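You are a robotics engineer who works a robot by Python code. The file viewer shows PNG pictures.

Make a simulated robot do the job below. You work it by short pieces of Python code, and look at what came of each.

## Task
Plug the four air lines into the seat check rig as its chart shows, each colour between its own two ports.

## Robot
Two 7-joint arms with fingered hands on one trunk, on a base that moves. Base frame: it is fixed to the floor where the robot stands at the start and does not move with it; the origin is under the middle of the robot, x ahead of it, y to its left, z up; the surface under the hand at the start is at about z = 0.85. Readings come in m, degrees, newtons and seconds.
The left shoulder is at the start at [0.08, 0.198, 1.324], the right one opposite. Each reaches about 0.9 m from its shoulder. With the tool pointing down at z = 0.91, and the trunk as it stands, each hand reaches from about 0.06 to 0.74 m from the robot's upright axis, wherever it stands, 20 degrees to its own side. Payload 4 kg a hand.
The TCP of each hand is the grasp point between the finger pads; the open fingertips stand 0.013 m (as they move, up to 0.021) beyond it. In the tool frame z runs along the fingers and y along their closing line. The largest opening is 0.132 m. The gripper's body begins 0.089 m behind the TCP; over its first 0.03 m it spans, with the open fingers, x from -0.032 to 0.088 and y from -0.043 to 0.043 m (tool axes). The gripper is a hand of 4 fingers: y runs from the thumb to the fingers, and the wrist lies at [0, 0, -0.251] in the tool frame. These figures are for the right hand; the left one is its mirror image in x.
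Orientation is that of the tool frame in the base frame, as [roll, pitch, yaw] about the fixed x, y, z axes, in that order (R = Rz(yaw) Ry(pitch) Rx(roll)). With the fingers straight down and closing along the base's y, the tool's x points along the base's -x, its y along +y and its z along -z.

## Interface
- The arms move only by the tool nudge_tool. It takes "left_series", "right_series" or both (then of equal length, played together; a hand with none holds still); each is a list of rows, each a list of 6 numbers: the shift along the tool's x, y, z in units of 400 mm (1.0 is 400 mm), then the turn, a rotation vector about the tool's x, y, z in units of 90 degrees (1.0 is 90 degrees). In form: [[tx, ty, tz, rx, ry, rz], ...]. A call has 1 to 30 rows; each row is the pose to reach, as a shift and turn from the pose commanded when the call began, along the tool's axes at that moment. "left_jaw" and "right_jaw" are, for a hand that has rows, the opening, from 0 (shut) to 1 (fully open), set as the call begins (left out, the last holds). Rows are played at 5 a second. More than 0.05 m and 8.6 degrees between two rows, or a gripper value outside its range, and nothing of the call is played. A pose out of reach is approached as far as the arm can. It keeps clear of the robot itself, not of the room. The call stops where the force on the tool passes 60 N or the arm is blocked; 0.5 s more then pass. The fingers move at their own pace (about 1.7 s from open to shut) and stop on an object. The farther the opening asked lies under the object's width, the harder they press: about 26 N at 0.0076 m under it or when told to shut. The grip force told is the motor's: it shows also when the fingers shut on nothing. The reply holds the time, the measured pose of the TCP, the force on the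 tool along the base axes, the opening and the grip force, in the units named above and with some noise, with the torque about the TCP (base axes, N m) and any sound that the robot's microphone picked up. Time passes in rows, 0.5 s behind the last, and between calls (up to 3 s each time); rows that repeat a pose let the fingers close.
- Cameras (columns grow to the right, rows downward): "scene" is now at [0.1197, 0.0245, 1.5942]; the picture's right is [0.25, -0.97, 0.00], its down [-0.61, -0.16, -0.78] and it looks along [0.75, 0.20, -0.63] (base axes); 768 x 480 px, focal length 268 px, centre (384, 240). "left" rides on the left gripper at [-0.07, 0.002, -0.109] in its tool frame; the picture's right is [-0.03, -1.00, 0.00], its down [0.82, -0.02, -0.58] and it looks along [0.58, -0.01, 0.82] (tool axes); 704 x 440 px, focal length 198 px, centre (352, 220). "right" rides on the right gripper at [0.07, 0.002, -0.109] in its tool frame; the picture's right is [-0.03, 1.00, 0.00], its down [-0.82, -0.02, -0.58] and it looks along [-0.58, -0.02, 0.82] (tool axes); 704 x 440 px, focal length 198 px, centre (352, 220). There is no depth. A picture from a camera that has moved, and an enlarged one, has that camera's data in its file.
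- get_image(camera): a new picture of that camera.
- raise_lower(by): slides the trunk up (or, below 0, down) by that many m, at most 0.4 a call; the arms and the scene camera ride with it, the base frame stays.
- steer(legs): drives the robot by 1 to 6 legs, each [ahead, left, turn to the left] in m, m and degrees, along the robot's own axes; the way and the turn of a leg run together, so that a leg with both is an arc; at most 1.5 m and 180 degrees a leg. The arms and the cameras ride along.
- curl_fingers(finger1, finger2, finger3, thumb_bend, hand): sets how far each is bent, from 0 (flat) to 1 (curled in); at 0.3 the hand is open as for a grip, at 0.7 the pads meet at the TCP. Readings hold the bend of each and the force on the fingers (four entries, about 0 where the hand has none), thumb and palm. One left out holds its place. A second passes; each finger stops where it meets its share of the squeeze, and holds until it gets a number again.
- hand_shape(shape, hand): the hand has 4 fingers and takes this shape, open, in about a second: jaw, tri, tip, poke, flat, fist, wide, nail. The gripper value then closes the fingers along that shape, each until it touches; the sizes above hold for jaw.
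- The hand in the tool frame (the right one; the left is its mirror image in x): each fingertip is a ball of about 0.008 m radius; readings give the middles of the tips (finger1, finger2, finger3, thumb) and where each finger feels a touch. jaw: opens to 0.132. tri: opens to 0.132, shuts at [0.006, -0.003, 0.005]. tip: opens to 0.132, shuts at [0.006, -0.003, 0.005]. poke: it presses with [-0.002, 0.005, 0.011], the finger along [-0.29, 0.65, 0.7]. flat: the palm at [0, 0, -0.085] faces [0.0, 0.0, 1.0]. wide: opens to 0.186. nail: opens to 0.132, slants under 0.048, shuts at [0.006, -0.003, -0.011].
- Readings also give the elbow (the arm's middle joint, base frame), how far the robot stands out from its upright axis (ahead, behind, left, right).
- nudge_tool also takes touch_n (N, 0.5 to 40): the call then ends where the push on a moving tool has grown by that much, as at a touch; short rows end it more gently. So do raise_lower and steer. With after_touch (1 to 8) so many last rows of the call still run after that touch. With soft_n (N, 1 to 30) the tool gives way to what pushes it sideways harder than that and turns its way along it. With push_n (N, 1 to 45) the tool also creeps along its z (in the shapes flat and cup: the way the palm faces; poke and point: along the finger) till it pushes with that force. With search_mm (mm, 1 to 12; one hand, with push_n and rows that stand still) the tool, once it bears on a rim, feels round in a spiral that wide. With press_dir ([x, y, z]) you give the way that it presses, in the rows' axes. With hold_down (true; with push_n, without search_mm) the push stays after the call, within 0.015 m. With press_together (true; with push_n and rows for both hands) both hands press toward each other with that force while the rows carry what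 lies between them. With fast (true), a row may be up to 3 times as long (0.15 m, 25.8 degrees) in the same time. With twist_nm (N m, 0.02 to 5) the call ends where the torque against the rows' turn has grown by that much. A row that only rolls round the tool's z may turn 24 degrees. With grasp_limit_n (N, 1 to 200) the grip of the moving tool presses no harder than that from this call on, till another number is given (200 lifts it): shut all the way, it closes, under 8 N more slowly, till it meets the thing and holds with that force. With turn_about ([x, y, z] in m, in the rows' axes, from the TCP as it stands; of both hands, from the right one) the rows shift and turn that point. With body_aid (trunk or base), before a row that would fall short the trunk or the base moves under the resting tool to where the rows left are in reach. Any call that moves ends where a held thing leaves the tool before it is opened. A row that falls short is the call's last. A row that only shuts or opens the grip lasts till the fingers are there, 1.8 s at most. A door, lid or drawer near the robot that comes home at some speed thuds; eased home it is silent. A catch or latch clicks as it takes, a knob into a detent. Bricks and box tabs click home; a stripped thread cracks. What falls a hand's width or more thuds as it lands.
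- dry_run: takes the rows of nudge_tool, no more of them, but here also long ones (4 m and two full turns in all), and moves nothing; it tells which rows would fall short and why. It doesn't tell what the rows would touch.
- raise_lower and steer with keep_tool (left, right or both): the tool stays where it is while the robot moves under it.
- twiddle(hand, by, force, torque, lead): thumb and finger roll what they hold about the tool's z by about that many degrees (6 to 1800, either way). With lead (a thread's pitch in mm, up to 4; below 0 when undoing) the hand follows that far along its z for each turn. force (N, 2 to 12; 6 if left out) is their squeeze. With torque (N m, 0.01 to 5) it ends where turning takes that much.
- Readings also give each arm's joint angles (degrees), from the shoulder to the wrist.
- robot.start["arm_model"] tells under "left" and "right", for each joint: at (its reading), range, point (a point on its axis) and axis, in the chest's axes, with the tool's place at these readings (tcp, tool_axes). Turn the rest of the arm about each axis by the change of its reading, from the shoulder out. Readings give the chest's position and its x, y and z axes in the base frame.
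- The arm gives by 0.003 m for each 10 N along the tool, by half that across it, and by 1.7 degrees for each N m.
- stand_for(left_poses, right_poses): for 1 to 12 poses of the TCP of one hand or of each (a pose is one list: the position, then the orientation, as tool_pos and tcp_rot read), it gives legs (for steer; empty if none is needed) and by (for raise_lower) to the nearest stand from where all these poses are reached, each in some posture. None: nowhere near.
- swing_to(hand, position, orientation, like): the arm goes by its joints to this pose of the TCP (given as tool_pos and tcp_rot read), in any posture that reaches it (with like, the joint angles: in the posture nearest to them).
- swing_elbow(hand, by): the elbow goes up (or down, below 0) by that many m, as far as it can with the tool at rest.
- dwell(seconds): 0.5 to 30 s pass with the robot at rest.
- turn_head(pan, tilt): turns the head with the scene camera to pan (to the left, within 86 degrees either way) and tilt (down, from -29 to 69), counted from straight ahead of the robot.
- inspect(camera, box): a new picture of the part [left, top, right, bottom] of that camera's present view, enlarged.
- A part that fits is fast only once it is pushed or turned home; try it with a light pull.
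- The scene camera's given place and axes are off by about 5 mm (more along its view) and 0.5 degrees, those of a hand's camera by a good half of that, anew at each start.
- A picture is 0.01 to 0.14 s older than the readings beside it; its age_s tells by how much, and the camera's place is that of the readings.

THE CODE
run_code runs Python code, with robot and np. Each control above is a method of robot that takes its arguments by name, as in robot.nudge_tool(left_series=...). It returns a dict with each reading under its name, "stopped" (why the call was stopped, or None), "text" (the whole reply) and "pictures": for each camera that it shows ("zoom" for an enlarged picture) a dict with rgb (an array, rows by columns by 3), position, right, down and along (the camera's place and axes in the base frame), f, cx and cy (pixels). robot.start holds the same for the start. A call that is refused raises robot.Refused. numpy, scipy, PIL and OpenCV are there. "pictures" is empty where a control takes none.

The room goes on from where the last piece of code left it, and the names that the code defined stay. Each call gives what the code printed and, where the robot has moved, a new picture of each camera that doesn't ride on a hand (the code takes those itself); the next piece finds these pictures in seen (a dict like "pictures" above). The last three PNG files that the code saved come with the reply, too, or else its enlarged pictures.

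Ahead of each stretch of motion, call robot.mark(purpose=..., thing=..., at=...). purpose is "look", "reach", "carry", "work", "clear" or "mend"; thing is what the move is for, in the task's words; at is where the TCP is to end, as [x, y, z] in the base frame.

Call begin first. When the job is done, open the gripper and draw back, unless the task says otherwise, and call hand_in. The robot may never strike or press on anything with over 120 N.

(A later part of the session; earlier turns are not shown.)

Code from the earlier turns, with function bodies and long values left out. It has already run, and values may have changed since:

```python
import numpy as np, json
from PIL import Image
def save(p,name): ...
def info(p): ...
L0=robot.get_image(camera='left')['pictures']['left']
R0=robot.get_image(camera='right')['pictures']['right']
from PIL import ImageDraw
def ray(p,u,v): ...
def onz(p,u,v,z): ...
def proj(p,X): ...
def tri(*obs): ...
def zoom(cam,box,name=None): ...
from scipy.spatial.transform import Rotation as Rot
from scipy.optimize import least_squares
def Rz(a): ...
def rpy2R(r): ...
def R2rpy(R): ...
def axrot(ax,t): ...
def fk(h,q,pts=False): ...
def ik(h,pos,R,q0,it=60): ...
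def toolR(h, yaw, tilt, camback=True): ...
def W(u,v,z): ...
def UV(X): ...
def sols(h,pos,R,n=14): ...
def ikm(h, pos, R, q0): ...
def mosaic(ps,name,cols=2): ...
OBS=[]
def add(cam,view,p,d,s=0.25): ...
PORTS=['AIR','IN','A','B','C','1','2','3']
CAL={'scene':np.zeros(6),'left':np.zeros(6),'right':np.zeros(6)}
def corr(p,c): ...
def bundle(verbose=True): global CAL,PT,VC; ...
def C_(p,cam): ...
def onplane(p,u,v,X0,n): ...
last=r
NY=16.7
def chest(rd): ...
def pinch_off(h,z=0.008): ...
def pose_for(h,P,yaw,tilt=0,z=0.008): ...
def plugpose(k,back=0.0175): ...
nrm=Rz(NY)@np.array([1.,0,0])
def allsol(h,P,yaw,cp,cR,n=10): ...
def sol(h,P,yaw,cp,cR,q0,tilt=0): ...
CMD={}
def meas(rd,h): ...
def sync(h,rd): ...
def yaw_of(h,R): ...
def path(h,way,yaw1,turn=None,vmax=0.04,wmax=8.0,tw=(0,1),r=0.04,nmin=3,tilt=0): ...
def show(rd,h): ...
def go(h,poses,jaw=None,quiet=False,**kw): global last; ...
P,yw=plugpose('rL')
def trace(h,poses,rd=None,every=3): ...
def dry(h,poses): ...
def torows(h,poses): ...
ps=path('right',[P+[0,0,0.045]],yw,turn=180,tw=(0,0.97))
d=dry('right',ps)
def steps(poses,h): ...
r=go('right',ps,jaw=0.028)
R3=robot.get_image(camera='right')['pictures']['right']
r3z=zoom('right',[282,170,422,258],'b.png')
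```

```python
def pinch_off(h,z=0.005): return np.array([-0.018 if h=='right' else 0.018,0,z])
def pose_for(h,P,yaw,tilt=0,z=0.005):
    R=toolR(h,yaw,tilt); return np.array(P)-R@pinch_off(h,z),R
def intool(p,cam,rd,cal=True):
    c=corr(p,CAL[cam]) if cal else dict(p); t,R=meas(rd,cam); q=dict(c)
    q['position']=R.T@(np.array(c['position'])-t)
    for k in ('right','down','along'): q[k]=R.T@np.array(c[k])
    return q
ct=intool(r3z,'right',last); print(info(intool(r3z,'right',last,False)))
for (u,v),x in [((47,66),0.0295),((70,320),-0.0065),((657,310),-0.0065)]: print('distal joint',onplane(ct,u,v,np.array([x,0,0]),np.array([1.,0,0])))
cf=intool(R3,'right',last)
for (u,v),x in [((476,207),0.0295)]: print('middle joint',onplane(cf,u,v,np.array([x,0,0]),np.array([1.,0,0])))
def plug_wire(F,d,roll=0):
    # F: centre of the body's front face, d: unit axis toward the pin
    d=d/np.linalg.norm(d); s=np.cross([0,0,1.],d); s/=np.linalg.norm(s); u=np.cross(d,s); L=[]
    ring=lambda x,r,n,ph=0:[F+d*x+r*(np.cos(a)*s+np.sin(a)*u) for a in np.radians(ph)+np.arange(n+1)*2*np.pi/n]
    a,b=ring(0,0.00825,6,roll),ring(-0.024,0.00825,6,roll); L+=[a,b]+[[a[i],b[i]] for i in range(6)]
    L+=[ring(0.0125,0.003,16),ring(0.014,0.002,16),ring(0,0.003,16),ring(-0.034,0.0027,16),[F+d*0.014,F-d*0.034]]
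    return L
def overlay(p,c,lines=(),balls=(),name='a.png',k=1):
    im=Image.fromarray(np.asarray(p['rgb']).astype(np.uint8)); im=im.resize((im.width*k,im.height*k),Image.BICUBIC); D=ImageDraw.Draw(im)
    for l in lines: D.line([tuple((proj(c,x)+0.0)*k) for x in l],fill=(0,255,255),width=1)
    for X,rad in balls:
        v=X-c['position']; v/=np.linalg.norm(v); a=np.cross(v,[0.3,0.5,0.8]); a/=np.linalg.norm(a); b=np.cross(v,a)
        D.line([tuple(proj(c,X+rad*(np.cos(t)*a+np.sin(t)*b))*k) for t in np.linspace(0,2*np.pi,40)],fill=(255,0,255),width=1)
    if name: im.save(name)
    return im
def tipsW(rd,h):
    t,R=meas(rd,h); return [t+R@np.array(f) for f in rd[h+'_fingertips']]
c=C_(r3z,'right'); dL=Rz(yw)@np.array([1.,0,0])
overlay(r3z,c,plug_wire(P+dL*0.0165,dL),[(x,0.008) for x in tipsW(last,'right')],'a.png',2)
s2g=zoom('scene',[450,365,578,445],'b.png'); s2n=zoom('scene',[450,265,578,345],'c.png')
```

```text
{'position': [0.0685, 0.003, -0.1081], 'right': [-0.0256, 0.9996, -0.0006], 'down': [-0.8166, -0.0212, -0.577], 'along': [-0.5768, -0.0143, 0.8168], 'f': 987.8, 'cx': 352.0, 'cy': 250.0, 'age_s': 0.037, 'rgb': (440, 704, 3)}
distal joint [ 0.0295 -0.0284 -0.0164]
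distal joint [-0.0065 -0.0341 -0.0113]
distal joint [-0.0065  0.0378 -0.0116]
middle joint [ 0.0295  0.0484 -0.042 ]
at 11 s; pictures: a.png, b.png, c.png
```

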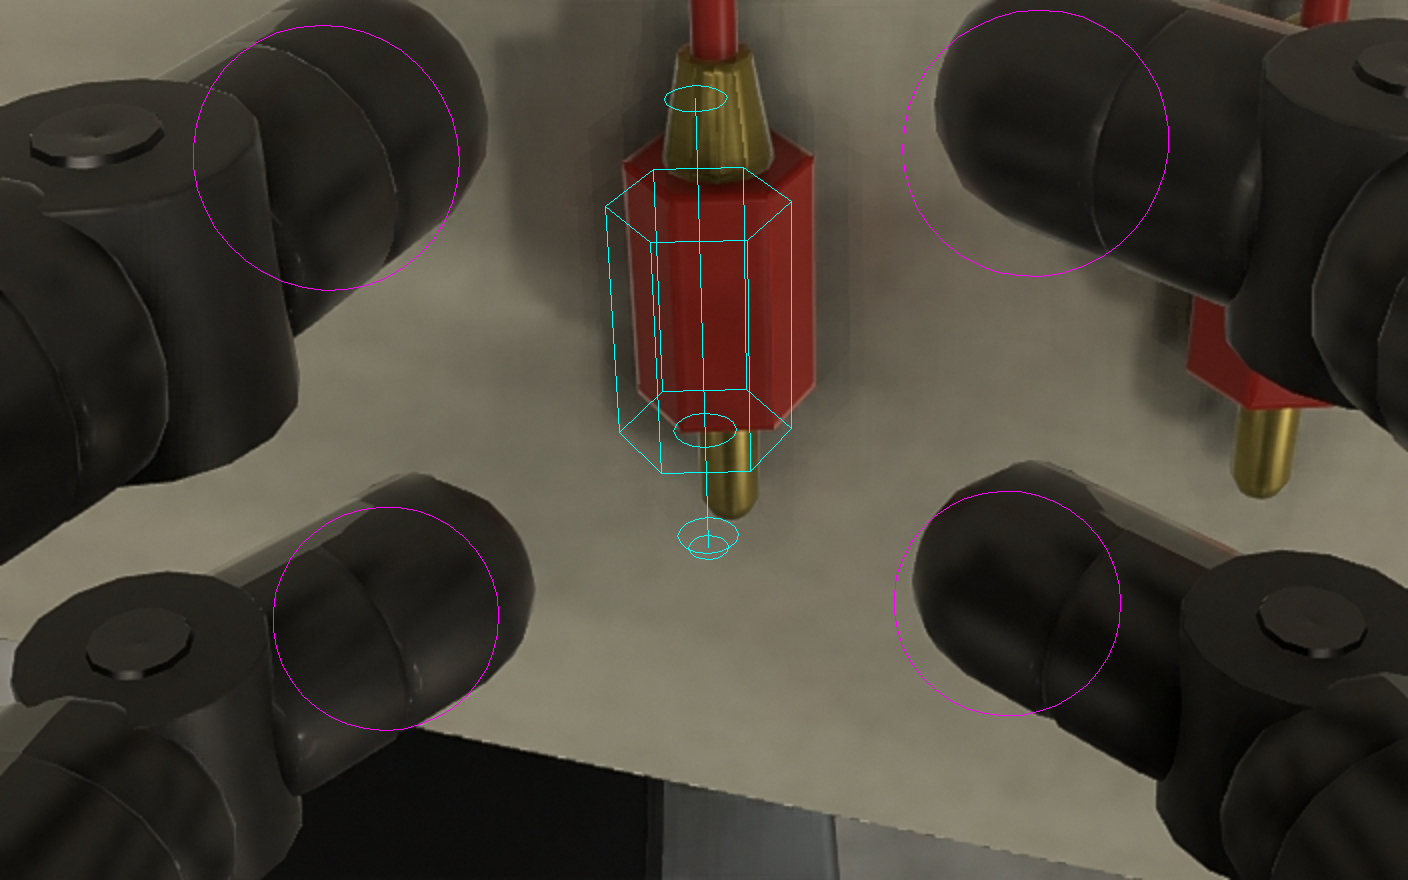

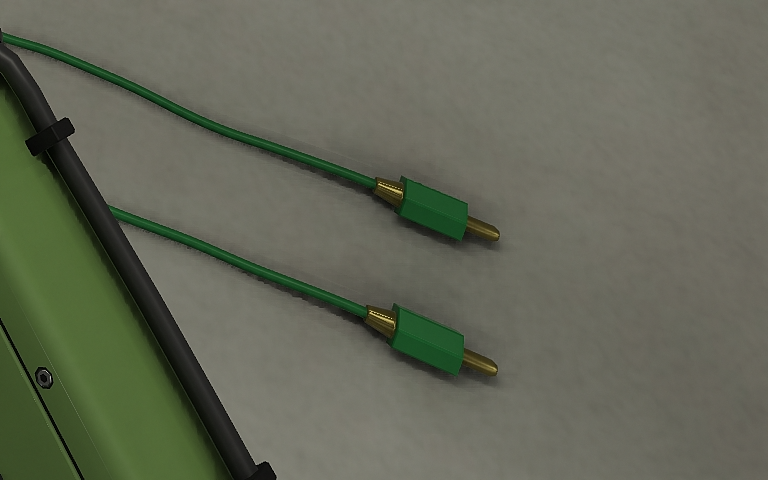

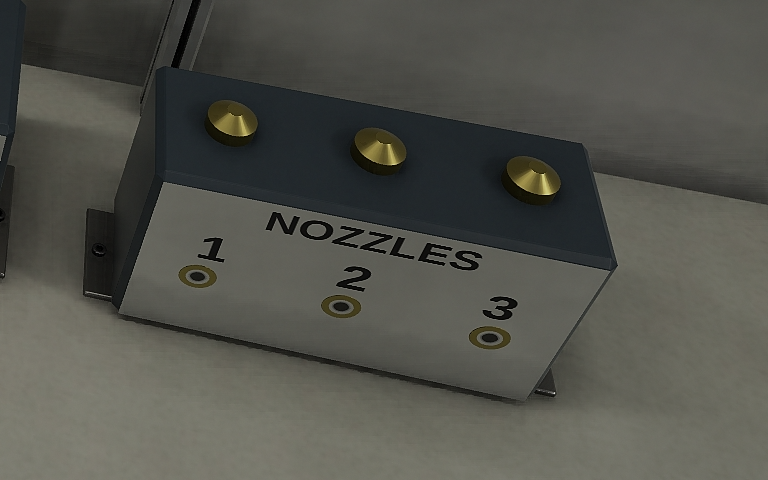

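```python
for i in range(6):
    g=robot.get_image(camera='right'); p=g['pictures']['right']; print(np.round(p['position'],4),np.round(p['along'],4),np.round(p['right'],4),g.get('t'),g.get('right_tool_pos'),g.get('right_tcp_rot'))
print(g.keys()); print(g['text'])
print(info(R3)); print(info(r3z))
r3g=zoom('right',[587,155,704,228],'a.png')
```

```text
[0.6684 0.4102 1.0182] [-0.4834 -0.3201 -0.8148] [ 0.5451 -0.8383  0.0059] None None None
[0.6684 0.4102 1.0182] [-0.4834 -0.3201 -0.8148] [ 0.5451 -0.8383  0.0059] None None None
[0.6684 0.4102 1.0182] [-0.4834 -0.3201 -0.8148] [ 0.5451 -0.8383  0.0059] None None None
[0.6684 0.4102 1.0182] [-0.4834 -0.3201 -0.8148] [ 0.5451 -0.8383  0.0059] None None None
[0.6684 0.4102 1.0182] [-0.4834 -0.3201 -0.8148] [ 0.5451 -0.8383  0.0059] None None None
[0.6684 0.4102 1.0182] [-0.4834 -0.3201 -0.8148] [ 0.5451 -0.8383  0.0059] None None None
dict_keys(['stopped', 'text', 'taken', 'pictures'])
taken
{'position': [0.6684, 0.4102, 1.0182], 'right': [0.5451, -0.8383, 0.0059], 'down': [-0.685, -0.4414, 0.5797], 'along': [-0.4834, -0.3201, -0.8148], 'f': 197.6, 'cx': 352.0, 'cy': 220.0, 'age_s': 0.037, 'rgb': (440, 704, 3)}
{'position': [0.6684, 0.4102, 1.0182], 'right': [0.5451, -0.8383, 0.0059], 'down': [-0.685, -0.4414, 0.5797], 'along': [-0.4834, -0.3201, -0.8148], 'f': 987.8, 'cx': 352.0, 'cy': 250.0, 'age_s': 0.037, 'rgb': (440, 704, 3)}
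at 11 s; pictures: a.png
```

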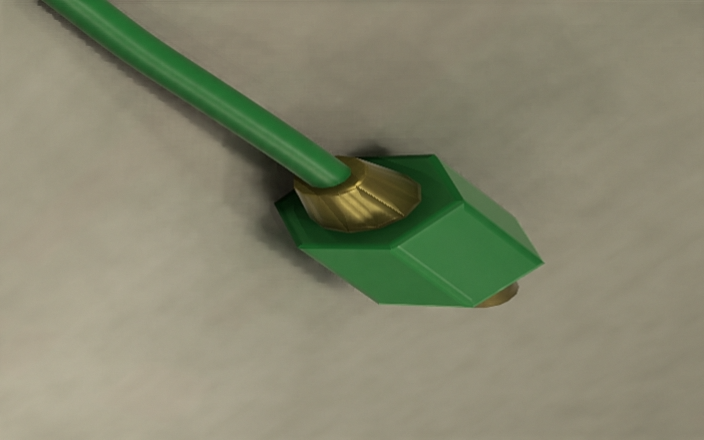

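```python
NOM={'right':dict(position=np.array([0.07,0.002,-0.109]),right=np.array([-0.0253,0.9997,-0.0003]),down=np.array([-0.8166,-0.0206,-0.577]),along=np.array([-0.5768,-0.0145,0.8168]))}
print(info(intool(R0,'right',robot.start,False))); print(info(intool(L0,'left',robot.start,False)))
lt=intool(L0,'left',robot.start,False); NOM['left']={k:np.array(lt[k]) for k in ('position','right','down','along')}
def nomcam(p,cam):
    q=dict(NOM[cam]); q.update(f=p['f'],cx=p['cx'],cy=p['cy']); return q
def toolcam(p,cam): return corr(nomcam(p,cam),CAL[cam])
FIX=[]
ft=np.array(last['right_fingertips'])
for i,(u,v) in enumerate([(1069,108),(1028,578),(423,587),(355,128)]): FIX.append(('right',nomcam(r3z,'right'),np.array([np.sign(ft[i][0])*0.018,ft[i][1],0.005]),u/2,v/2,0.6))
add('right','R3',r3z,{'rLb':(357,27),'rLt':(365.5,252),'rRt':(631,241)},0.4)
add('right','R3',r3g,{'gNb':(328,174)},0.8)
add('scene','S2',s2g,{'gFb':(376,185),'gFt':(499,235),'gNb':(367,314),'gNt':(497,370)},0.3)
add('scene','S2',s2n,{'1':(197.5,276),'2':(341,306.5),'3':(489.5,337.5)},0.15)
ZPRI=[]
def bundle(verbose=True):
    global CAL,PT,VC
    names=sorted({o[3] for o in OBS}); views=sorted({o[1] for o in OBS}); cams=list(CAL)
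    X0=[]
    for n in names:
        ob=[(o[2],o[4],o[5]) for o in OBS if o[3]==n]
        X0.append(PT[n] if n in PT else onz(*ob[0],0.858))
    nc=6*len(cams); nv=6*len(views)
    x0=np.r_[np.concatenate([CAL[c] for c in cams]),np.zeros(nv),np.ravel(X0),0.858,0.9]
    def un(x): return dict(zip(cams,x[:nc].reshape(-1,6))),dict(zip(views,x[nc:nc+nv].reshape(-1,6))),dict(zip(names,x[nc+nv:-2].reshape(-1,3)))
    def res(x):
        C,V,P=un(x); r=[]; cache={}
        for cam,view,p,n,u,v,s in OBS:
            if id(p) not in cache: cache[id(p)]=corr(p,C[cam]+V[view])
            f0=267.5 if cam=='scene' else 197.6
            r+=list((proj(cache[id(p)],P[n])-[u,v])*f0/p['f']/s)
        for cam,p,X,u,v,s in FIX: r+=list((proj(corr(p,C[cam]),X)-[u,v])*197.6/p['f']/s)
        for c in cams:
            sr,st=(0.5,0.005) if c=='scene' else (0.3,0.003)
            r+=list(C[c][:3]/np.radians(sr))+list(C[c][3:]/st)
        for v in views:
            k=2 if v in('S0','R0') else 1
            r+=list(V[v][:3]/np.radians(0.1*k))+list(V[v][3:]/0.0007/k)
        for n in names:
            if n in PORTS: r.append((P[n][2]-x[-1])/0.0003)
            elif n[0] in 'rgby' and len(n)==3: r.append((P[n][2]-x[-2])/0.0007)
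        for z,s in ZPRI: r.append((x[-2]-z)/s)
        return np.array(r)
    s=least_squares(res,x0,loss='soft_l1',x_scale=0.001,max_nfev=30)
    CAL,VC,PT=un(s.x)
    if verbose:
        print('rms',np.sqrt(np.mean(s.fun**2)),'plug z, port z',s.x[-2:])
        for c in cams: print(c,np.degrees(CAL[c][:3]),CAL[c][3:])
        if verbose>1:
            for v in views: print(v,np.degrees(VC[v][:3]),VC[v][3:])
        for n in names:
            if verbose>1 or n in PORTS: print(n,PT[n],UV(PT[n]))
    return s
s=bundle(2)
P,yw=plugpose('rL'); print(P,yw)
c=corr(r3z,CAL['right']+VC['R3']); dL=Rz(yw)@np.array([1.,0,0])
a=overlay(r3z,c,plug_wire(P+dL*0.0165,dL),[],None,1); b=overlay(r3z,toolcam(r3z,'right'),[],[(x,0.008) for x in ft],None,1); mosaic([a,b],'a.png')
```

```text
{'position': [0.0701, 0.002, -0.1087], 'right': [-0.0249, 0.9997, 0.0005], 'down': [-0.8147, -0.02, -0.5795], 'along': [-0.5793, -0.0147, 0.815], 'f': 197.6, 'cx': 352.0, 'cy': 220.0, 'age_s': 0.044, 'rgb': (440, 704, 3)}
{'position': [-0.0711, 0.002, -0.1095], 'right': [-0.0237, -0.9997, 0.0016], 'down': [0.8159, -0.0202, -0.5779], 'along': [0.5778, -0.0125, 0.8161], 'f': 197.6, 'cx': 352.0, 'cy': 220.0, 'age_s': 0.043, 'rgb': (440, 704, 3)}
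rms 0.32562325404378917 plug z, port z [0.8578 0.8998]
scene [-0.3515  0.2338  0.1613] [-0.0016 -0.0003 -0.0031]
left [ 0.0475  0.2994 -0.1793] [ 0.0003 -0.0015 -0.0039]
right [0.1316 0.0436 0.0164] [-0.0015  0.0005  0.0015]
L1 [ 0.0052  0.0242 -0.0174] [ 0.     -0.0001 -0.0001]
R0 [0.0612 0.0069 0.0099] [-0.0002 -0.0005  0.0002]
R1 [ 0.0145  0.002  -0.0243] [ 0.     -0.0002 -0.    ]
R3 [0.0042 0.0113 0.0208] [ 0.0001 -0.0001 -0.0001]
S0 [-0.0484 -0.026   0.058 ] [ 0.0001 -0.     -0.0001]
S1 [-0.0068 -0.006  -0.0408] [-0. -0.  0.]
S2 [0.0071 0.0213 0.0315] [-0.  0. -0.]
1 [0.9775 0.2971 0.8998] [ 1.0217 -0.0017  0.8998]
2 [0.9975 0.23   0.8998] [ 1.0212 -0.0716  0.8998]
3 [1.0175 0.1631 0.8998] [ 1.0208 -0.1415  0.8998]
A [0.9029 0.5464 0.8998] [1.0232 0.2586 0.8998]
AIR [0.8394 0.7574 0.8999] [1.0242 0.4788 0.8999]
B [0.92   0.489  0.8998] [1.0228 0.1987 0.8998]
C [0.9372 0.4313 0.8998] [1.0223 0.1384 0.8998]
IN [0.8798 0.6231 0.8999] [1.0235 0.3386 0.8999]
b1b [0.7802 0.8119 0.8578] [0.9835 0.5483 0.8578]
b1t [0.8031 0.8523 0.8577] [1.0172 0.5803 0.8577]
b2b [0.7348 0.8375 0.8578] [0.9475 0.586  0.8578]
b2t [0.7579 0.8783 0.8578] [0.9816 0.6183 0.8578]
gFb [0.7957 0.1607 0.8578] [ 0.8079 -0.0789  0.8578]
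gFt [0.8025 0.1132 0.8577] [ 0.8005 -0.1263  0.8577]
gNb [0.7443 0.1538 0.8578] [ 0.7567 -0.0705  0.8578]
gNt [0.7512 0.1062 0.8577] [ 0.7494 -0.118   0.8577]
rLb [0.6123 0.3728 0.8578] [0.6946 0.1775 0.8578]
rLt [0.5736 0.3459 0.8578] [0.6496 0.163  0.8578]
rRb [0.6428 0.331  0.8577] [0.7114 0.1286 0.8577]
rRt [0.604  0.3033 0.8578] [0.6663 0.1135 0.8578]
y1b [0.5532 0.702  0.8578] [0.7343 0.5096 0.8578]
y1t [0.5061 0.7077 0.8577] [0.6909 0.5288 0.8577]
y2b [0.5464 0.6505 0.8579] [0.7127 0.4623 0.8579]
y2t [0.4994 0.6564 0.8576] [0.6695 0.4817 0.8576]
[0.598  0.3629 0.8578] -145.20790794030802
at 11 s; pictures: a.png
```

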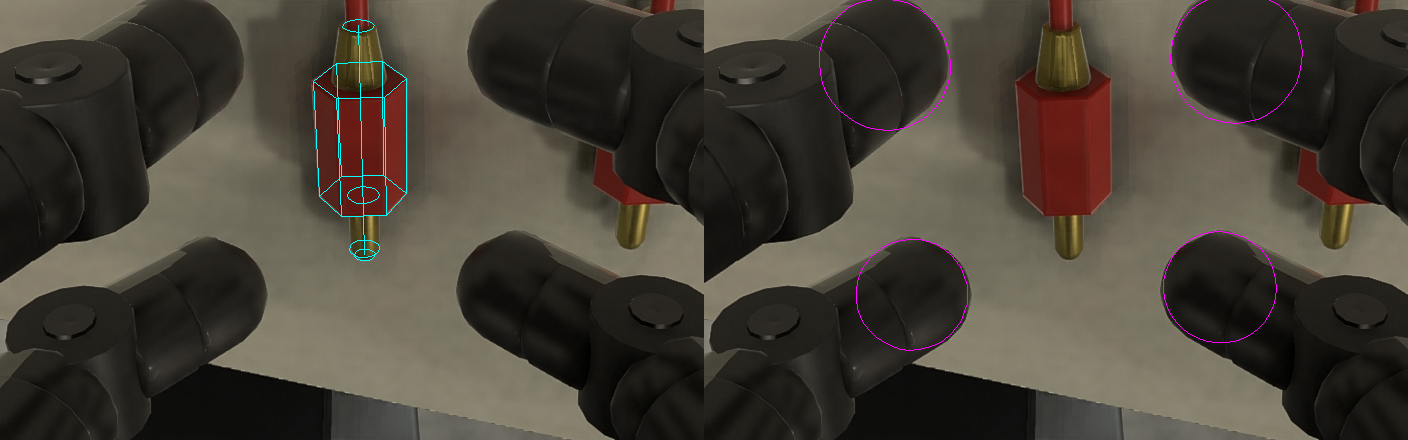

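```python
def line(h,P1,yaw,fr,tilt=0,R1=None):
    """pinch point straight to P1, at the given fractions of the way"""
    p0,R0=CMD[h]; off=pinch_off(h); P0=p0+R0@off
    if R1 is None: R1=toolR(h,yaw,tilt)
    rv=Rot.from_matrix(R0.T@R1).as_rotvec(); out=[]
    for f in fr:
        R=R0@Rot.from_rotvec(rv*min(1,f*1.5)).as_matrix(); out.append((P0+(np.array(P1)-P0)*f-R@off,R))
    return out
def pinch(h): return CMD[h][0]+CMD[h][1]@pinch_off(h)
def descend(h,P,yaw,zs):
    off=pinch_off(h); p0,R0=CMD[h]; P0=pinch(h); R1=toolR(h,yaw,0); rv=Rot.from_matrix(R0.T@R1).as_rotvec(); out=[]
    for z in zs:
        f=float(np.clip((P0[2]-z)/max(1e-6,(P0[2]-0.876)),0,1)); f=f*(2-f)
        R=R0@Rot.from_rotvec(rv*f).as_matrix(); X=P0+(np.array(P)-P0)*f; X[2]=z; out.append((X-R@off,R))
    return out
ps=descend('right',P,yw,[0.897,0.888,0.879,0.871,0.865,0.862,0.8605,0.8595,0.8585,0.8575,0.8567])
r=go('right',ps,touch_n=3)
print(r['text'])
R4=robot.get_image(camera='right')['pictures']['right']
z=zoom('right',[282,170,422,258],'a.png')
```

```text
t 14.7 stopped stopped in row 11 (right hand): the force on the tool changed by as much as was asked; the commanded pose now lies on the row's line, as far along as the tool got | pinch [0.5967 0.3626 0.8584] uv [0.6767 0.1723 0.8584] yaw -145.2 rot [179.8, 0.0, 34.8]
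  F [0.5, 0.2, 1.7] T [-0.03, -0.03, 0.05] gap 0.0277 grip 0.0 ff [0.5, 0.4, 0.7, 0.0, 0.1, 0.0] q [-40.6, -37.3, 85.8, 50.8, 137.0, 123.2, -109.8]
  tips [[0.0176, 0.0214, 0.0051], [-0.0178, 0.0219, 0.005], [-0.0181, -0.0224, 0.0051], [0.0178, -0.0218, 0.005]] cmd-meas [0. 0. 0.]
  extra {'right_touch': [[0.0193, 0.0205, 0.0148], None, [-0.018, -0.0217, 0.0153], None], "right joints allow a turn about the tool's z of": [310.0, -60.0], 'stopped in row 11 (right hand)': "the force on the tool changed by as much as was asked; the commanded pose now lies on the row's line, as far along as the tool got"}
t: 14.7
left_tool_pos: [0.4829, 0.758, 0.9856]
left_tcp_rot: [-179.8, -0.1, -162.7]
left_ft_force: [-0.5, -0.6, -0.2]
left_torque: [0.01, -0.01, 0.01]
left_finger_gap: 0.132
left_grasp_force: 0.0
left_shape: jaw
left_bend: [0.3, 0.3, 0.3, 0.3]
left_finger forces: [0.0, 0.0, 0.0, 0.1, 0.0, 0.1]
left_fingertips: [[-0.0181, 0.0744, 0.0043], [0.0184, 0.074, 0.0052], [0.0177, -0.0747, 0.0044], [-0.0169, -0.0742, 0.0052]]
left_joint angles: [42.9, -33.6, 93.1, 58.6, 105.5, 164.2, 152.6]
left_elbow: [0.3422, 0.5095, 1.125]
right_tool_pos: [0.6116, 0.3727, 0.8635]
right_tcp_rot: [179.8, 0.0, 34.8]
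right_ft_force: [0.5, 0.2, 1.7]
right_torque: [-0.03, -0.03, 0.05]
right_finger_gap: 0.0277
right_grasp_force: 0.0
right_shape: jaw
right_bend: [0.62, 0.62, 0.62, 0.61]
right_finger forces: [0.5, 0.4, 0.7, 0.0, 0.1, 0.0]
right_fingertips: [[0.0176, 0.0214, 0.0051], [-0.0178, 0.0219, 0.005], [-0.0181, -0.0224, 0.0051], [0.0178, -0.0218, 0.005]]
right_touch: [[0.0193, 0.0205, 0.0148], -, [-0.018, -0.0217, 0.0153], -]
right_joint angles: [-40.6, -37.3, 85.8, 50.8, 137.0, 123.2, -109.8]
right_elbow: [0.4489, 0.1099, 1.1046]
right joints allow a turn about the tool's z of: [310.0, -60.0]
trunk travel left (down, up): [-0.727, 0.113]
robot x, y, heading: [0.289, 0.2361, 17.6]
stands out: [0.445, 0.275, 0.524, 0.347]
chest position: [0.2887, 0.2375, 1.3216]
chest axes: [[0.9547, 0.2974, -0.0011], [-0.2974, 0.9547, -0.0008], [0.0008, 0.0011, 1.0]]
head pan, tilt: [14.8, 38.8]
stopped in row 11 (right hand): the force on the tool changed by as much as was asked; the commanded pose now lies on the row's line, as far along as the tool got
at 15 s; pictures: scene, a.png
```

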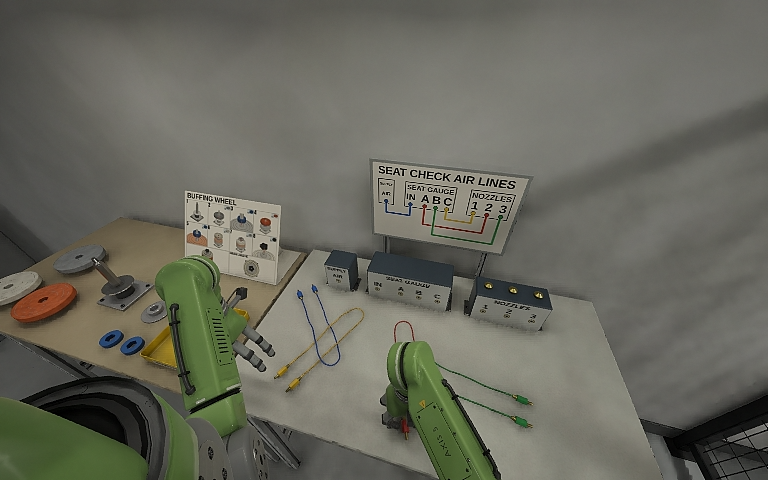

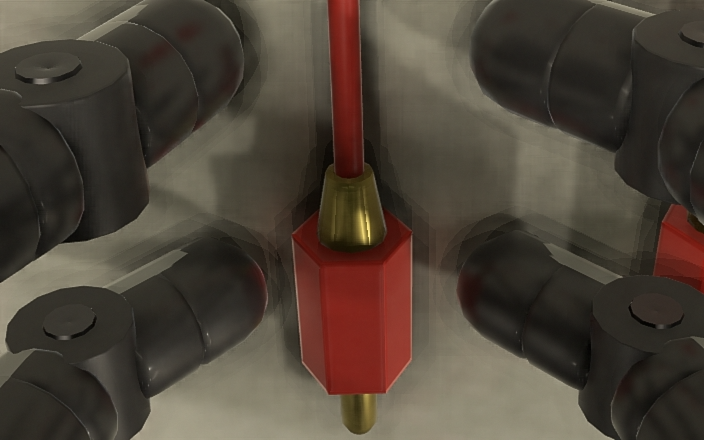

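```python
def hexpts(x,RC=0.00825):
    F=x[:3]; R=Rot.from_rotvec(x[3:6]).as_matrix()  # plug frame: X toward the pin, Z up
    out={}
    for nm,a in [('L',0),('TL',60),('TR',120),('R',180),('BR',240),('BL',300),('T',90)]:
        o=np.array([0,RC*np.cos(np.radians(a)),RC*np.sin(np.radians(a))])
        out['f'+nm]=F+R@o; out['r'+nm]=F+R@(o+[-0.024,0,0])
    out['tail']=F+R@[-0.034,0,0]; out['tip']=F+R@[0.014,0,0]; out['ball']=F+R@[0.011,0,0]
    return out
ct=toolcam(z,'right')
obs={'rR':(293,237),'rTR':(319,265),'rTL':(384,262),'rL':(412,233),'fR':(302,362),'fTR':(329,394),'fTL':(385,393),'fL':(411,360),'tail':(349,172)}
Rb=np.diag([-1.,1,-1])
def fitplug(c,obs,x0,w=None):
    def res(x):
        H=hexpts(x); r=[]
        for k,uv in obs.items(): r+=list(proj(c,H[k])-uv)
        if w is not None: r+=list(w(x))
        return r
    s=least_squares(res,x0,x_scale=[.001]*3+[.05]*3); return s.x,np.sqrt(np.mean(s.fun**2))
x,e=fitplug(ct,obs,np.r_[-0.034,0,0.006,0,np.pi*0.999,0]); print(x[:3],Rot.from_rotvec(x[3:]).as_matrix()[:,0],e)
robot.mark(purpose='reach',thing='red air line, first plug',at=CMD['right'][0].tolist())
p,R=CMD['right']
r=go('right',[(p+[0,0,0.0003],R)]*4,jaw=0.0065)
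z=zoom('right',[282,170,422,258],'a.png')
```

```text
[-0.0324 -0.0013  0.0062] [-0.9998  0.0067  0.0191] 0.9521636516062365
t 16.4 stopped None | pinch [0.5961 0.3628 0.8593] uv [0.6762 0.1727 0.8593] yaw -145.1 rot [179.9, 0.1, 34.9]
  F [0.1, -1.0, 2.5] T [-0.05, 0.05, 0.0] gap 0.0083 grip 5.2 ff [0.0, 5.4, 5.7, 0.1, 0.0, 0.0] q [-40.6, -37.3, 85.8, 50.8, 137.0, 123.4, -109.9]
  tips [[0.0182, 0.0073, 0.0025], [-0.0179, 0.0133, 0.0048], [-0.0182, -0.0142, 0.0043], [0.018, -0.0081, 0.0039]] cmd-meas [ 0.0004 -0.0001  0.    ]
  extra {'left_mean force': [0.1, 0.32, 0.1], 'right_mean force': [0.0, -0.15, 2.08], 'right_touch': [None, [-0.0185, 0.009, 0.0082], [-0.0185, -0.0083, 0.0079], None], "right joints allow a turn about the tool's z of": [310.0, -60.0]}
at 17 s; pictures: scene, a.png
```

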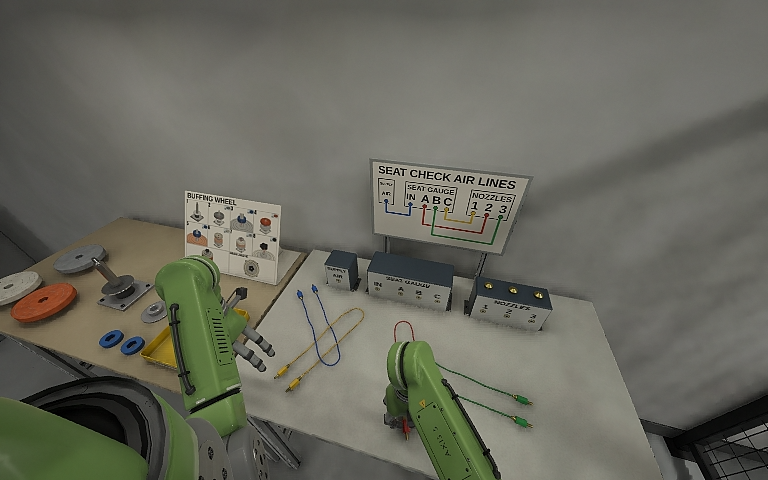

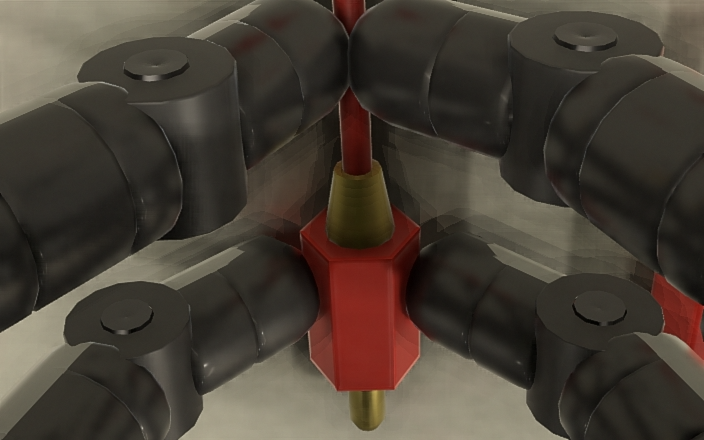

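```python
p,R=CMD['right']
r=go('right',[(p,R)]*2,jaw=0.0)
print(r['right_bend'])
z=zoom('right',[282,170,422,258],'a.png')
zs=zoom('scene',[360,385,460,448],'b.png')
```

```text
t 20.2 stopped None | pinch [0.5965 0.3613 0.8601] uv [0.6761 0.1711 0.8601] yaw -145.1 rot [179.9, 0.1, 34.9]
  F [-0.2, -0.1, 2.1] T [0.0, -0.01, 0.01] gap 0.0064 grip 4.9 ff [0.1, 5.4, 5.9, 0.0, 0.0, 0.0] q [-40.6, -37.3, 85.9, 50.7, 137.0, 123.5, -110.0]
  tips [[0.0174, 0.0056, 0.0041], [-0.0183, 0.0149, 0.0059], [-0.0182, -0.0142, 0.0043], [0.018, -0.0081, 0.0039]] cmd-meas [ 0.0003  0.0007 -0.0014]
  extra {'left_mean force': [-0.06, -0.03, 0.38], 'right_mean force': [0.15, -0.15, 2.63], 'right_touch': [None, [-0.0184, 0.0079, 0.0079], [-0.0185, -0.0091, 0.008], None], "right joints allow a turn about the tool's z of": [310.0, -60.0]}
[0.71, 0.67, 0.67, 0.69]
at 22 s; pictures: scene, a.png, b.png
```

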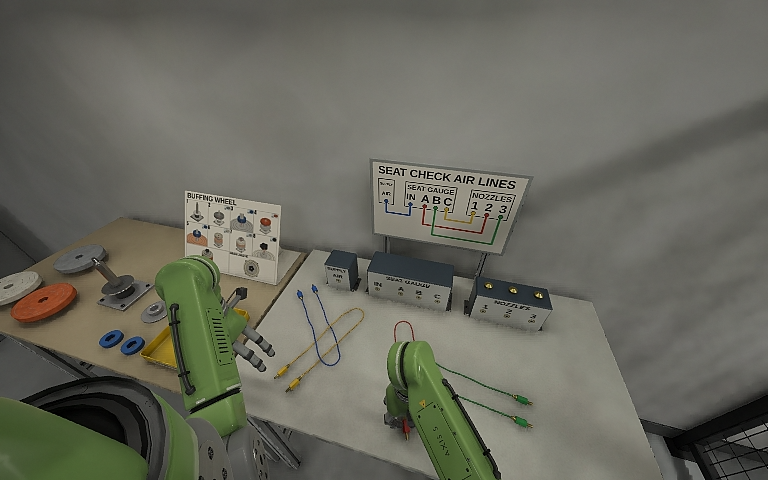

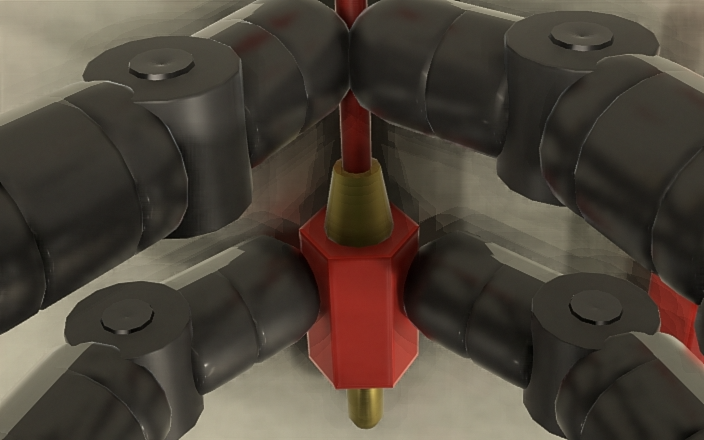

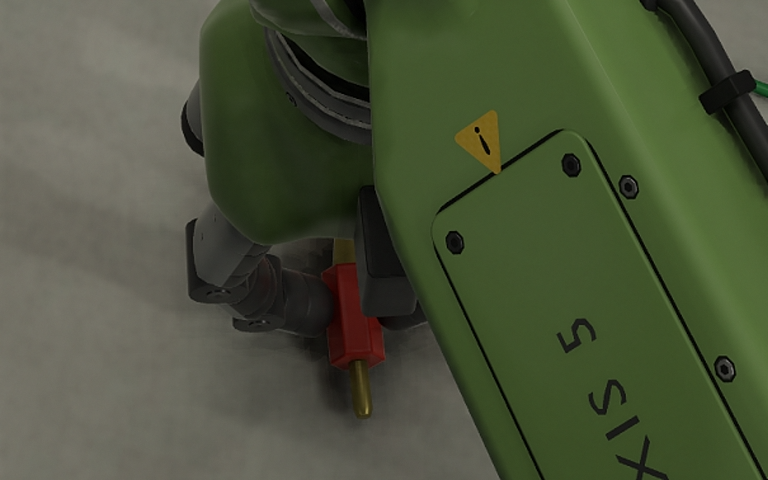

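```python
robot.mark(purpose='carry',thing='red air line, first plug, to NOZZLES port 2',at=pose_for('right',PT['2']-nrm*0.0165,NY)[0].tolist())
p,R=CMD['right']
r=go('right',[(p+[0,0,dz],R) for dz in (0.003,0.009,0.016,0.022)])
z=zoom('right',[282,170,422,258],'a.png')
zs=zoom('scene',[360,385,460,448],'b.png')
```

```text
t 23.7 stopped None | pinch [0.5978 0.3606 0.8826] uv [0.6771 0.1701 0.8826] yaw -145.1 rot [179.9, 0.0, 34.9]
  F [0.4, 0.0, -1.3] T [-0.02, 0.05, -0.02] gap 0.0063 grip 5.2 ff [0.0, 4.4, 4.6, 0.0, 0.0, 0.1] q [-40.6, -37.8, 87.9, 53.6, 132.7, 130.3, -114.2]
  tips [[0.0174, 0.0056, 0.0041], [-0.0181, 0.0136, 0.0056], [-0.0178, -0.0128, 0.0054], [0.018, -0.0081, 0.0039]] cmd-meas [-0.0007  0.0015 -0.0023]
  extra {'right_touch': [None, [-0.0181, 0.0078, 0.008], [-0.0184, -0.0077, 0.0085], None], "right joints allow a turn about the tool's z of": [310.0, -60.0]}
at 24 s; pictures: scene, a.png, b.png
```

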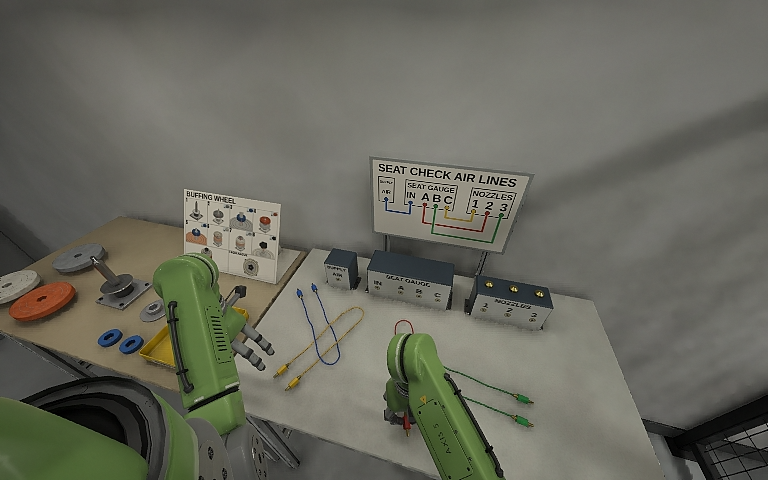

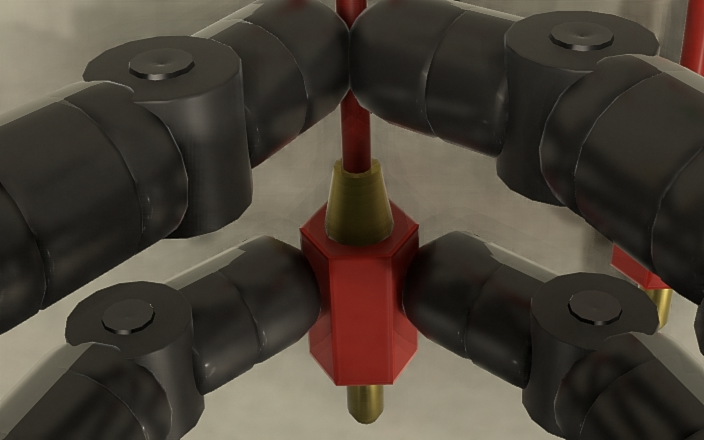

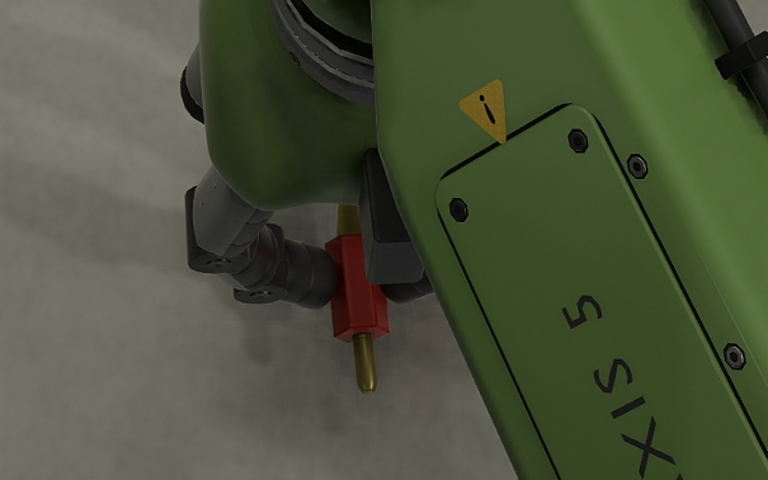

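```python
Pp=np.array([PT[k] for k in PORTS]); dd=np.linalg.svd(Pp-Pp.mean(0))[2][0]; dd*=np.sign(dd[1]); NY=np.degrees(np.arctan2(-dd[0],dd[1])); nrm=Rz(NY)@np.array([1.,0,0]); lat=np.cross([0,0,1],nrm); print(NY)
pre=PT['2']-nrm*(0.0165+0.014+0.012)+[0,0,0.003]
ps=path('right',[pinch('right')+[0.01,-0.005,0.03],pre-nrm*0.05+[0,0,0.008],pre],NY,turn=-190,tw=(0.02,0.92))
print(steps(ps,'right')); d=dry('right',ps)
if 'every row' in d['text']:
    r=go('right',ps)
    R5=robot.get_image(camera='right')['pictures']['right']; save(R5,'a.png')
    z=zoom('right',[282,200,422,288],'b.png')
    zs=zoom('scene',[450,275,578,355],'c.png')
```

```text
16.68082333911135
(np.float64(0.024622933055380318), np.float64(7.935196895789015))
28 rows: every row is in reach
t 29.7 stopped None | pinch [0.9581 0.2167 0.9031] uv [ 0.9796 -0.0729  0.9031] yaw 17.0 rot [179.8, -0.1, -163.0]
  F [0.4, 0.7, -0.8] T [-0.01, 0.03, 0.04] gap 0.0061 grip 5.0 ff [0.1, 4.4, 4.4, 0.0, 0.0, 0.0] q [2.2, 26.6, 28.8, 52.8, 127.3, 138.6, 35.3]
  tips [[0.0174, 0.0056, 0.0041], [-0.0181, 0.0136, 0.0056], [-0.0178, -0.0128, 0.0054], [0.018, -0.0081, 0.0039]] cmd-meas [-0.0016  0.0016 -0.0008]
  extra {'right_touch': [None, [-0.0185, 0.0082, 0.0082], [-0.0177, -0.0074, 0.0082], None], "right joints allow a turn about the tool's z of": [140.0, -220.0]}
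at 30 s; pictures: scene, a.png, b.png, c.png
```

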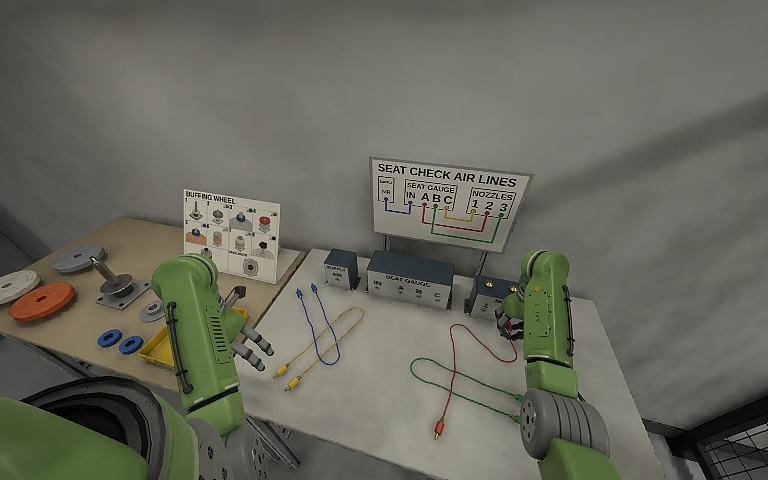

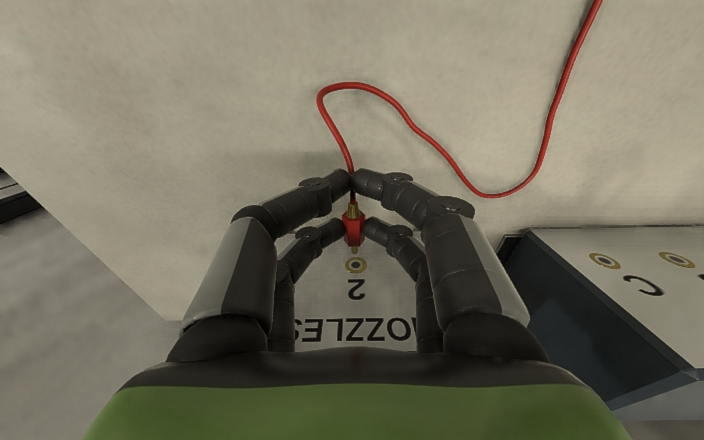

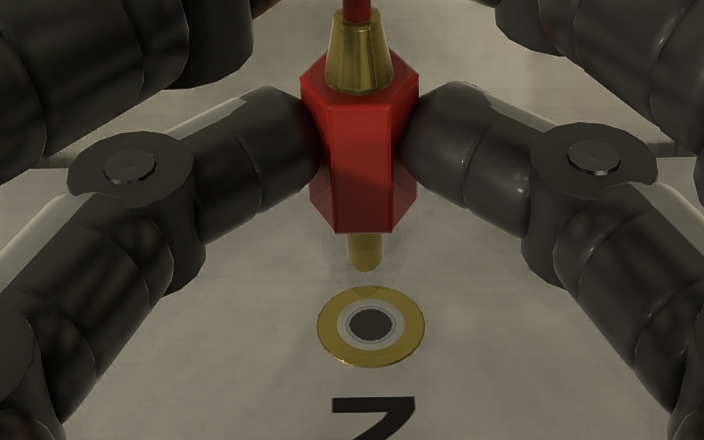

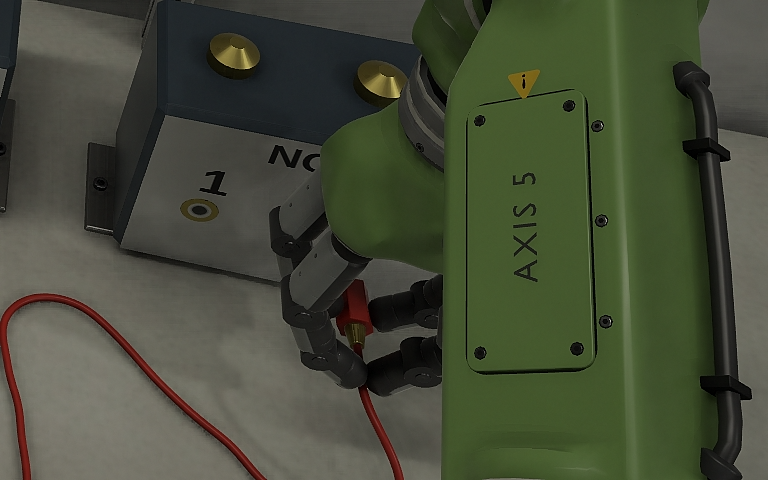

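```python
import cv2
from scipy.ndimage import map_coordinates, gaussian_filter
def ring_fit(p,u,v,rad=80):
    im=np.asarray(p['rgb']).astype(float); im=gaussian_filter(im,(1,1,0))
    y=(im[...,0]+im[...,1])/2-im[...,2]; y/=im.sum(2)/3+10
    H,Wd=y.shape; yy,xx=np.mgrid[:H,:Wd]
    g=im.mean(2); pts=[]
    # edge of the dark centre, and outer edge of the brass ring
    out=[]
    for a in np.linspace(0,2*np.pi,90,endpoint=False):
        t=np.arange(3,rad,0.25); X=u+t*np.cos(a); Y=v+t*np.sin(a)
        yv=map_coordinates(y,[Y,X],order=1,mode='nearest'); th=(np.percentile(yv,90)+np.percentile(yv,10))/2
        i=np.argmax(yv>th); j=i+np.argmax(yv[i:]<th)
        if j>i: out.append((X[j],Y[j])); pts.append((X[i],Y[i]))
    res=[]
    for q in (np.array(out,np.float32),np.array(pts,np.float32)):
        for it in range(4):
            e=cv2.fitEllipse(q); (cx,cy),(a,b),an=e; Rr=Rz(-an)[:2,:2]; d=(q-[cx,cy])@Rr.T; rr=np.abs(np.hypot(d[:,0]/a*2,d[:,1]/b*2)-1)
            q=q[rr<max(0.015,np.percentile(rr,80))]
        res.append((e,q))
    return res
def port3d(p,cam,u,v,rad=80):
    (e,q),(e2,q2)=ring_fit(p,u,v,rad); c=C_(p,cam)
    return c,e,q,e2,q2
c,e,q,e2,q2=port3d(z,'right',370.5,325.5); print(e,e2,len(q))
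def ringcentre(c,q,X0):
    X=np.array([onplane(c,a,b,X0,nrm) for a,b in q]); y=np.c_[(X-X0)@lat,X[:,2]-X0[2]]
    A=np.c_[2*y,np.ones(len(y))]; s=np.linalg.lstsq(A,(y**2).sum(1),rcond=None)[0]
    return X0+lat*s[0]+[0,0,s[1]],np.sqrt(s[2]+s[0]**2+s[1]**2)
Xc,rad=ringcentre(c,q,PT['2']); uv=proj(c,Xc); print(Xc,rad,uv,ringcentre(c,q2,PT['2']))
print('port on z',onz(c,*uv,0.8998),PT['2'])
ct=toolcam(z,'right')
obs={'rR':(301,77),'rTR':(329,107),'rTL':(392,105),'rL':(418,74),'fR':(309,202),'fTR':(335,233),'fTL':(394,232),'fL':(417,200)}
x,e_=fitplug(ct,obs,np.r_[-0.034,0,0.006,0,np.pi*0.999,0]); print(x[:3],Rot.from_rotvec(x[3:]).as_matrix()[:,0],e_)
# port in the tool frame from the ring alone, for ring radius 9 mm
t,Rm=meas(last,'right'); print('port in tool (readings)',Rm.T@(onz(c,*uv,0.8998)-t))
o,dv=ray(ct,*uv); dist=np.linalg.norm(Xc-c['position'])*0.009/rad; print('port in tool (ring size)',o+dv*dist)
r5c=zoom('right',[575,225,692,298],'b.png')
z6=zoom('right',[296,200,413,273]); Image.fromarray(np.asarray(z6['rgb']).astype(np.uint8)).crop((200,0,500,440)).resize((750,1100),Image.BICUBIC).save('a.png')
```

```text
((370.2406921386719, 326.337646484375), (82.00157928466797, 107.65373229980469), 89.49080657958984) ((370.2102355957031, 324.1254577636719), (52.47392272949219, 68.68236541748047), 89.69495391845703) 90
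[0.9974 0.2303 0.9009] 0.009138574028630263 [370.1724 324.5142] (array([0.9974, 0.2304, 0.9006]), np.float64(0.005857012766237002))
port on z [0.9985 0.2307 0.8998] [0.9975 0.23   0.8998]
[-0.0319 -0.0002  0.0081] [-0.9992  0.0028  0.0397] 0.9147058061851829
port in tool (readings) [-0.0606  0.0019  0.0087]
port in tool (ring size) [-0.0572  0.0004  0.0057]
at 30 s; pictures: b.png, a.png
```

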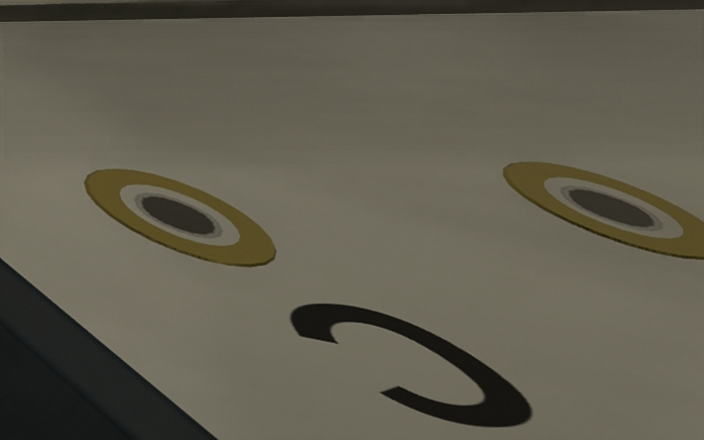

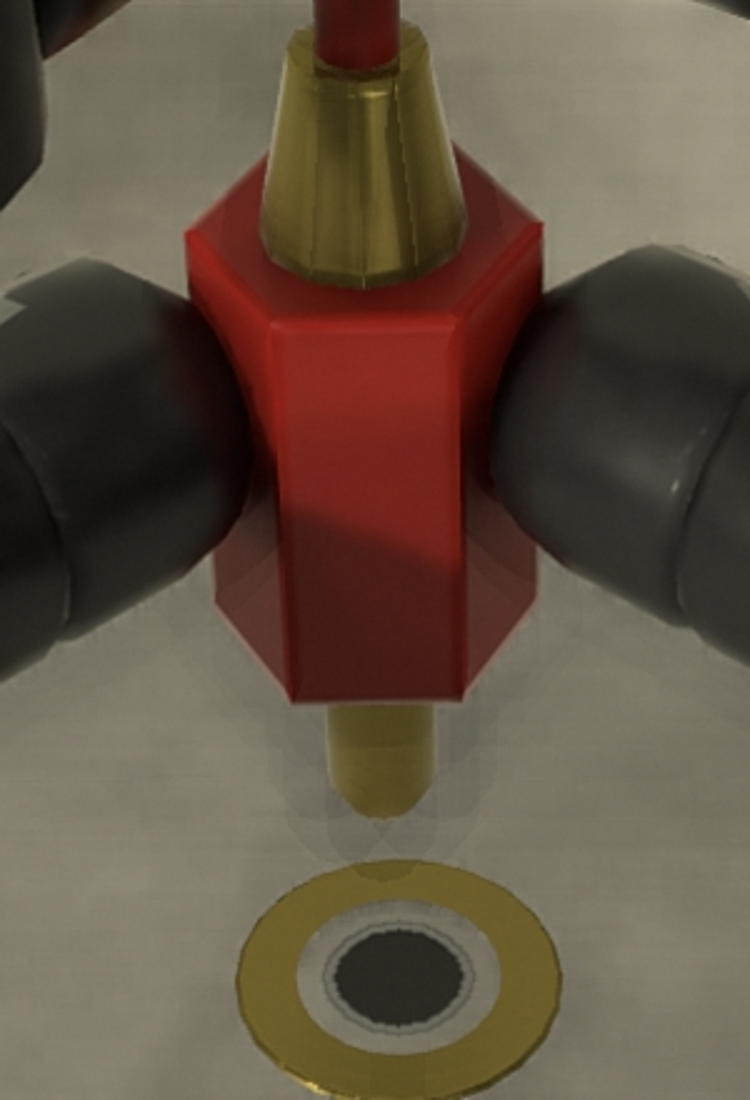

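```python
add('right','R5',z,{'2':tuple(uv)},0.15)
add('right','R5',r5c,{'C':(178,215.5),'B':(611,208.5)},0.25)
ZPRI=[(0.8567,0.001)]
s=bundle(1); print(VC['R5'])
p,R=CMD['right']
dv=R[:,1]*0.0006
fw=[0.004,0.008,0.011,0.013,0.015,0.0165,0.018,0.0195,0.021,0.0225,0.024,0.0255,0.027,0.0285]
robot.mark(purpose='work',thing='red plug into NOZZLES port 2',at=(p+nrm*0.0285).tolist())
p_pre=meas(last,'right')[0].copy(); cmd_pre=p.copy()
r=go('right',[(p+dv+nrm*f,R) for f in fw],touch_n=3)
print('advance',(meas(r,'right')[0]-p_pre)@nrm, 'F along',np.array(r['right_ft_force'])@nrm, [l for l in r['text'].split('\n') if 'sound' in l or 'click' in l])
z6=zoom('right',[296,200,413,273],'a.png')
```

```text
rms 0.3286995639896889 plug z, port z [0.8574 0.8997]
scene [-0.3193  0.2263  0.1222] [-0.0017  0.0002 -0.003 ]
left [ 0.0479  0.3114 -0.2022] [ 0.0003 -0.0015 -0.0037]
right [ 0.1279  0.0479 -0.0447] [-0.0015  0.0004  0.0018]
1 [0.9778 0.2974 0.8997] [ 1.022  -0.0015  0.8997]
2 [0.9978 0.2303 0.8997] [ 1.0215 -0.0715  0.8997]
3 [1.0179 0.1633 0.8997] [ 1.0212 -0.1414  0.8997]
A [0.9029 0.5466 0.8996] [1.0233 0.2587 0.8996]
AIR [0.8393 0.7574 0.8997] [1.0241 0.4789 0.8997]
B [0.9201 0.4892 0.8997] [1.0229 0.1989 0.8997]
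C [0.9373 0.4315 0.8998] [1.0225 0.1386 0.8998]
IN [0.8797 0.6232 0.8997] [1.0235 0.3388 0.8997]
[ 0.0004 -0.0003 -0.0006 -0.0002 -0.0004  0.0002]
t 31.8 stopped stopped in row 8 (right hand): the held thing left the tool; the commanded pose is now the measured one | pinch [0.9732 0.2223 0.9043] uv [ 0.9957 -0.072   0.9043] yaw 17.0 rot [179.8, 0.1, -163.0]
  F [-0.4, -1.0, -0.4] T [-0.01, 0.04, 0.02] gap 0.0056 grip 5.6 ff [0.0, 4.2, 4.6, 0.0, 0.0, 0.1] q [2.0, 31.8, 24.8, 49.9, 129.9, 134.9, 38.0]
  tips [[0.0183, 0.0042, 0.0024], [-0.0178, 0.0119, 0.0056], [-0.0176, -0.0117, 0.0047], [0.0176, -0.0066, 0.0036]] cmd-meas [0. 0. 0.]
  extra {'right_touch': [None, [-0.0192, 0.0072, 0.0079], [-0.0198, -0.0068, 0.0083], None], "right joints allow a turn about the tool's z of": [140.0, -220.0], 'stopped in row 8 (right hand)': 'the held thing left the tool; the commanded pose is now the measured one'}
advance 0.016253898572239505 F along -0.6702073723552788 []
at 32 s; pictures: scene, a.png
```

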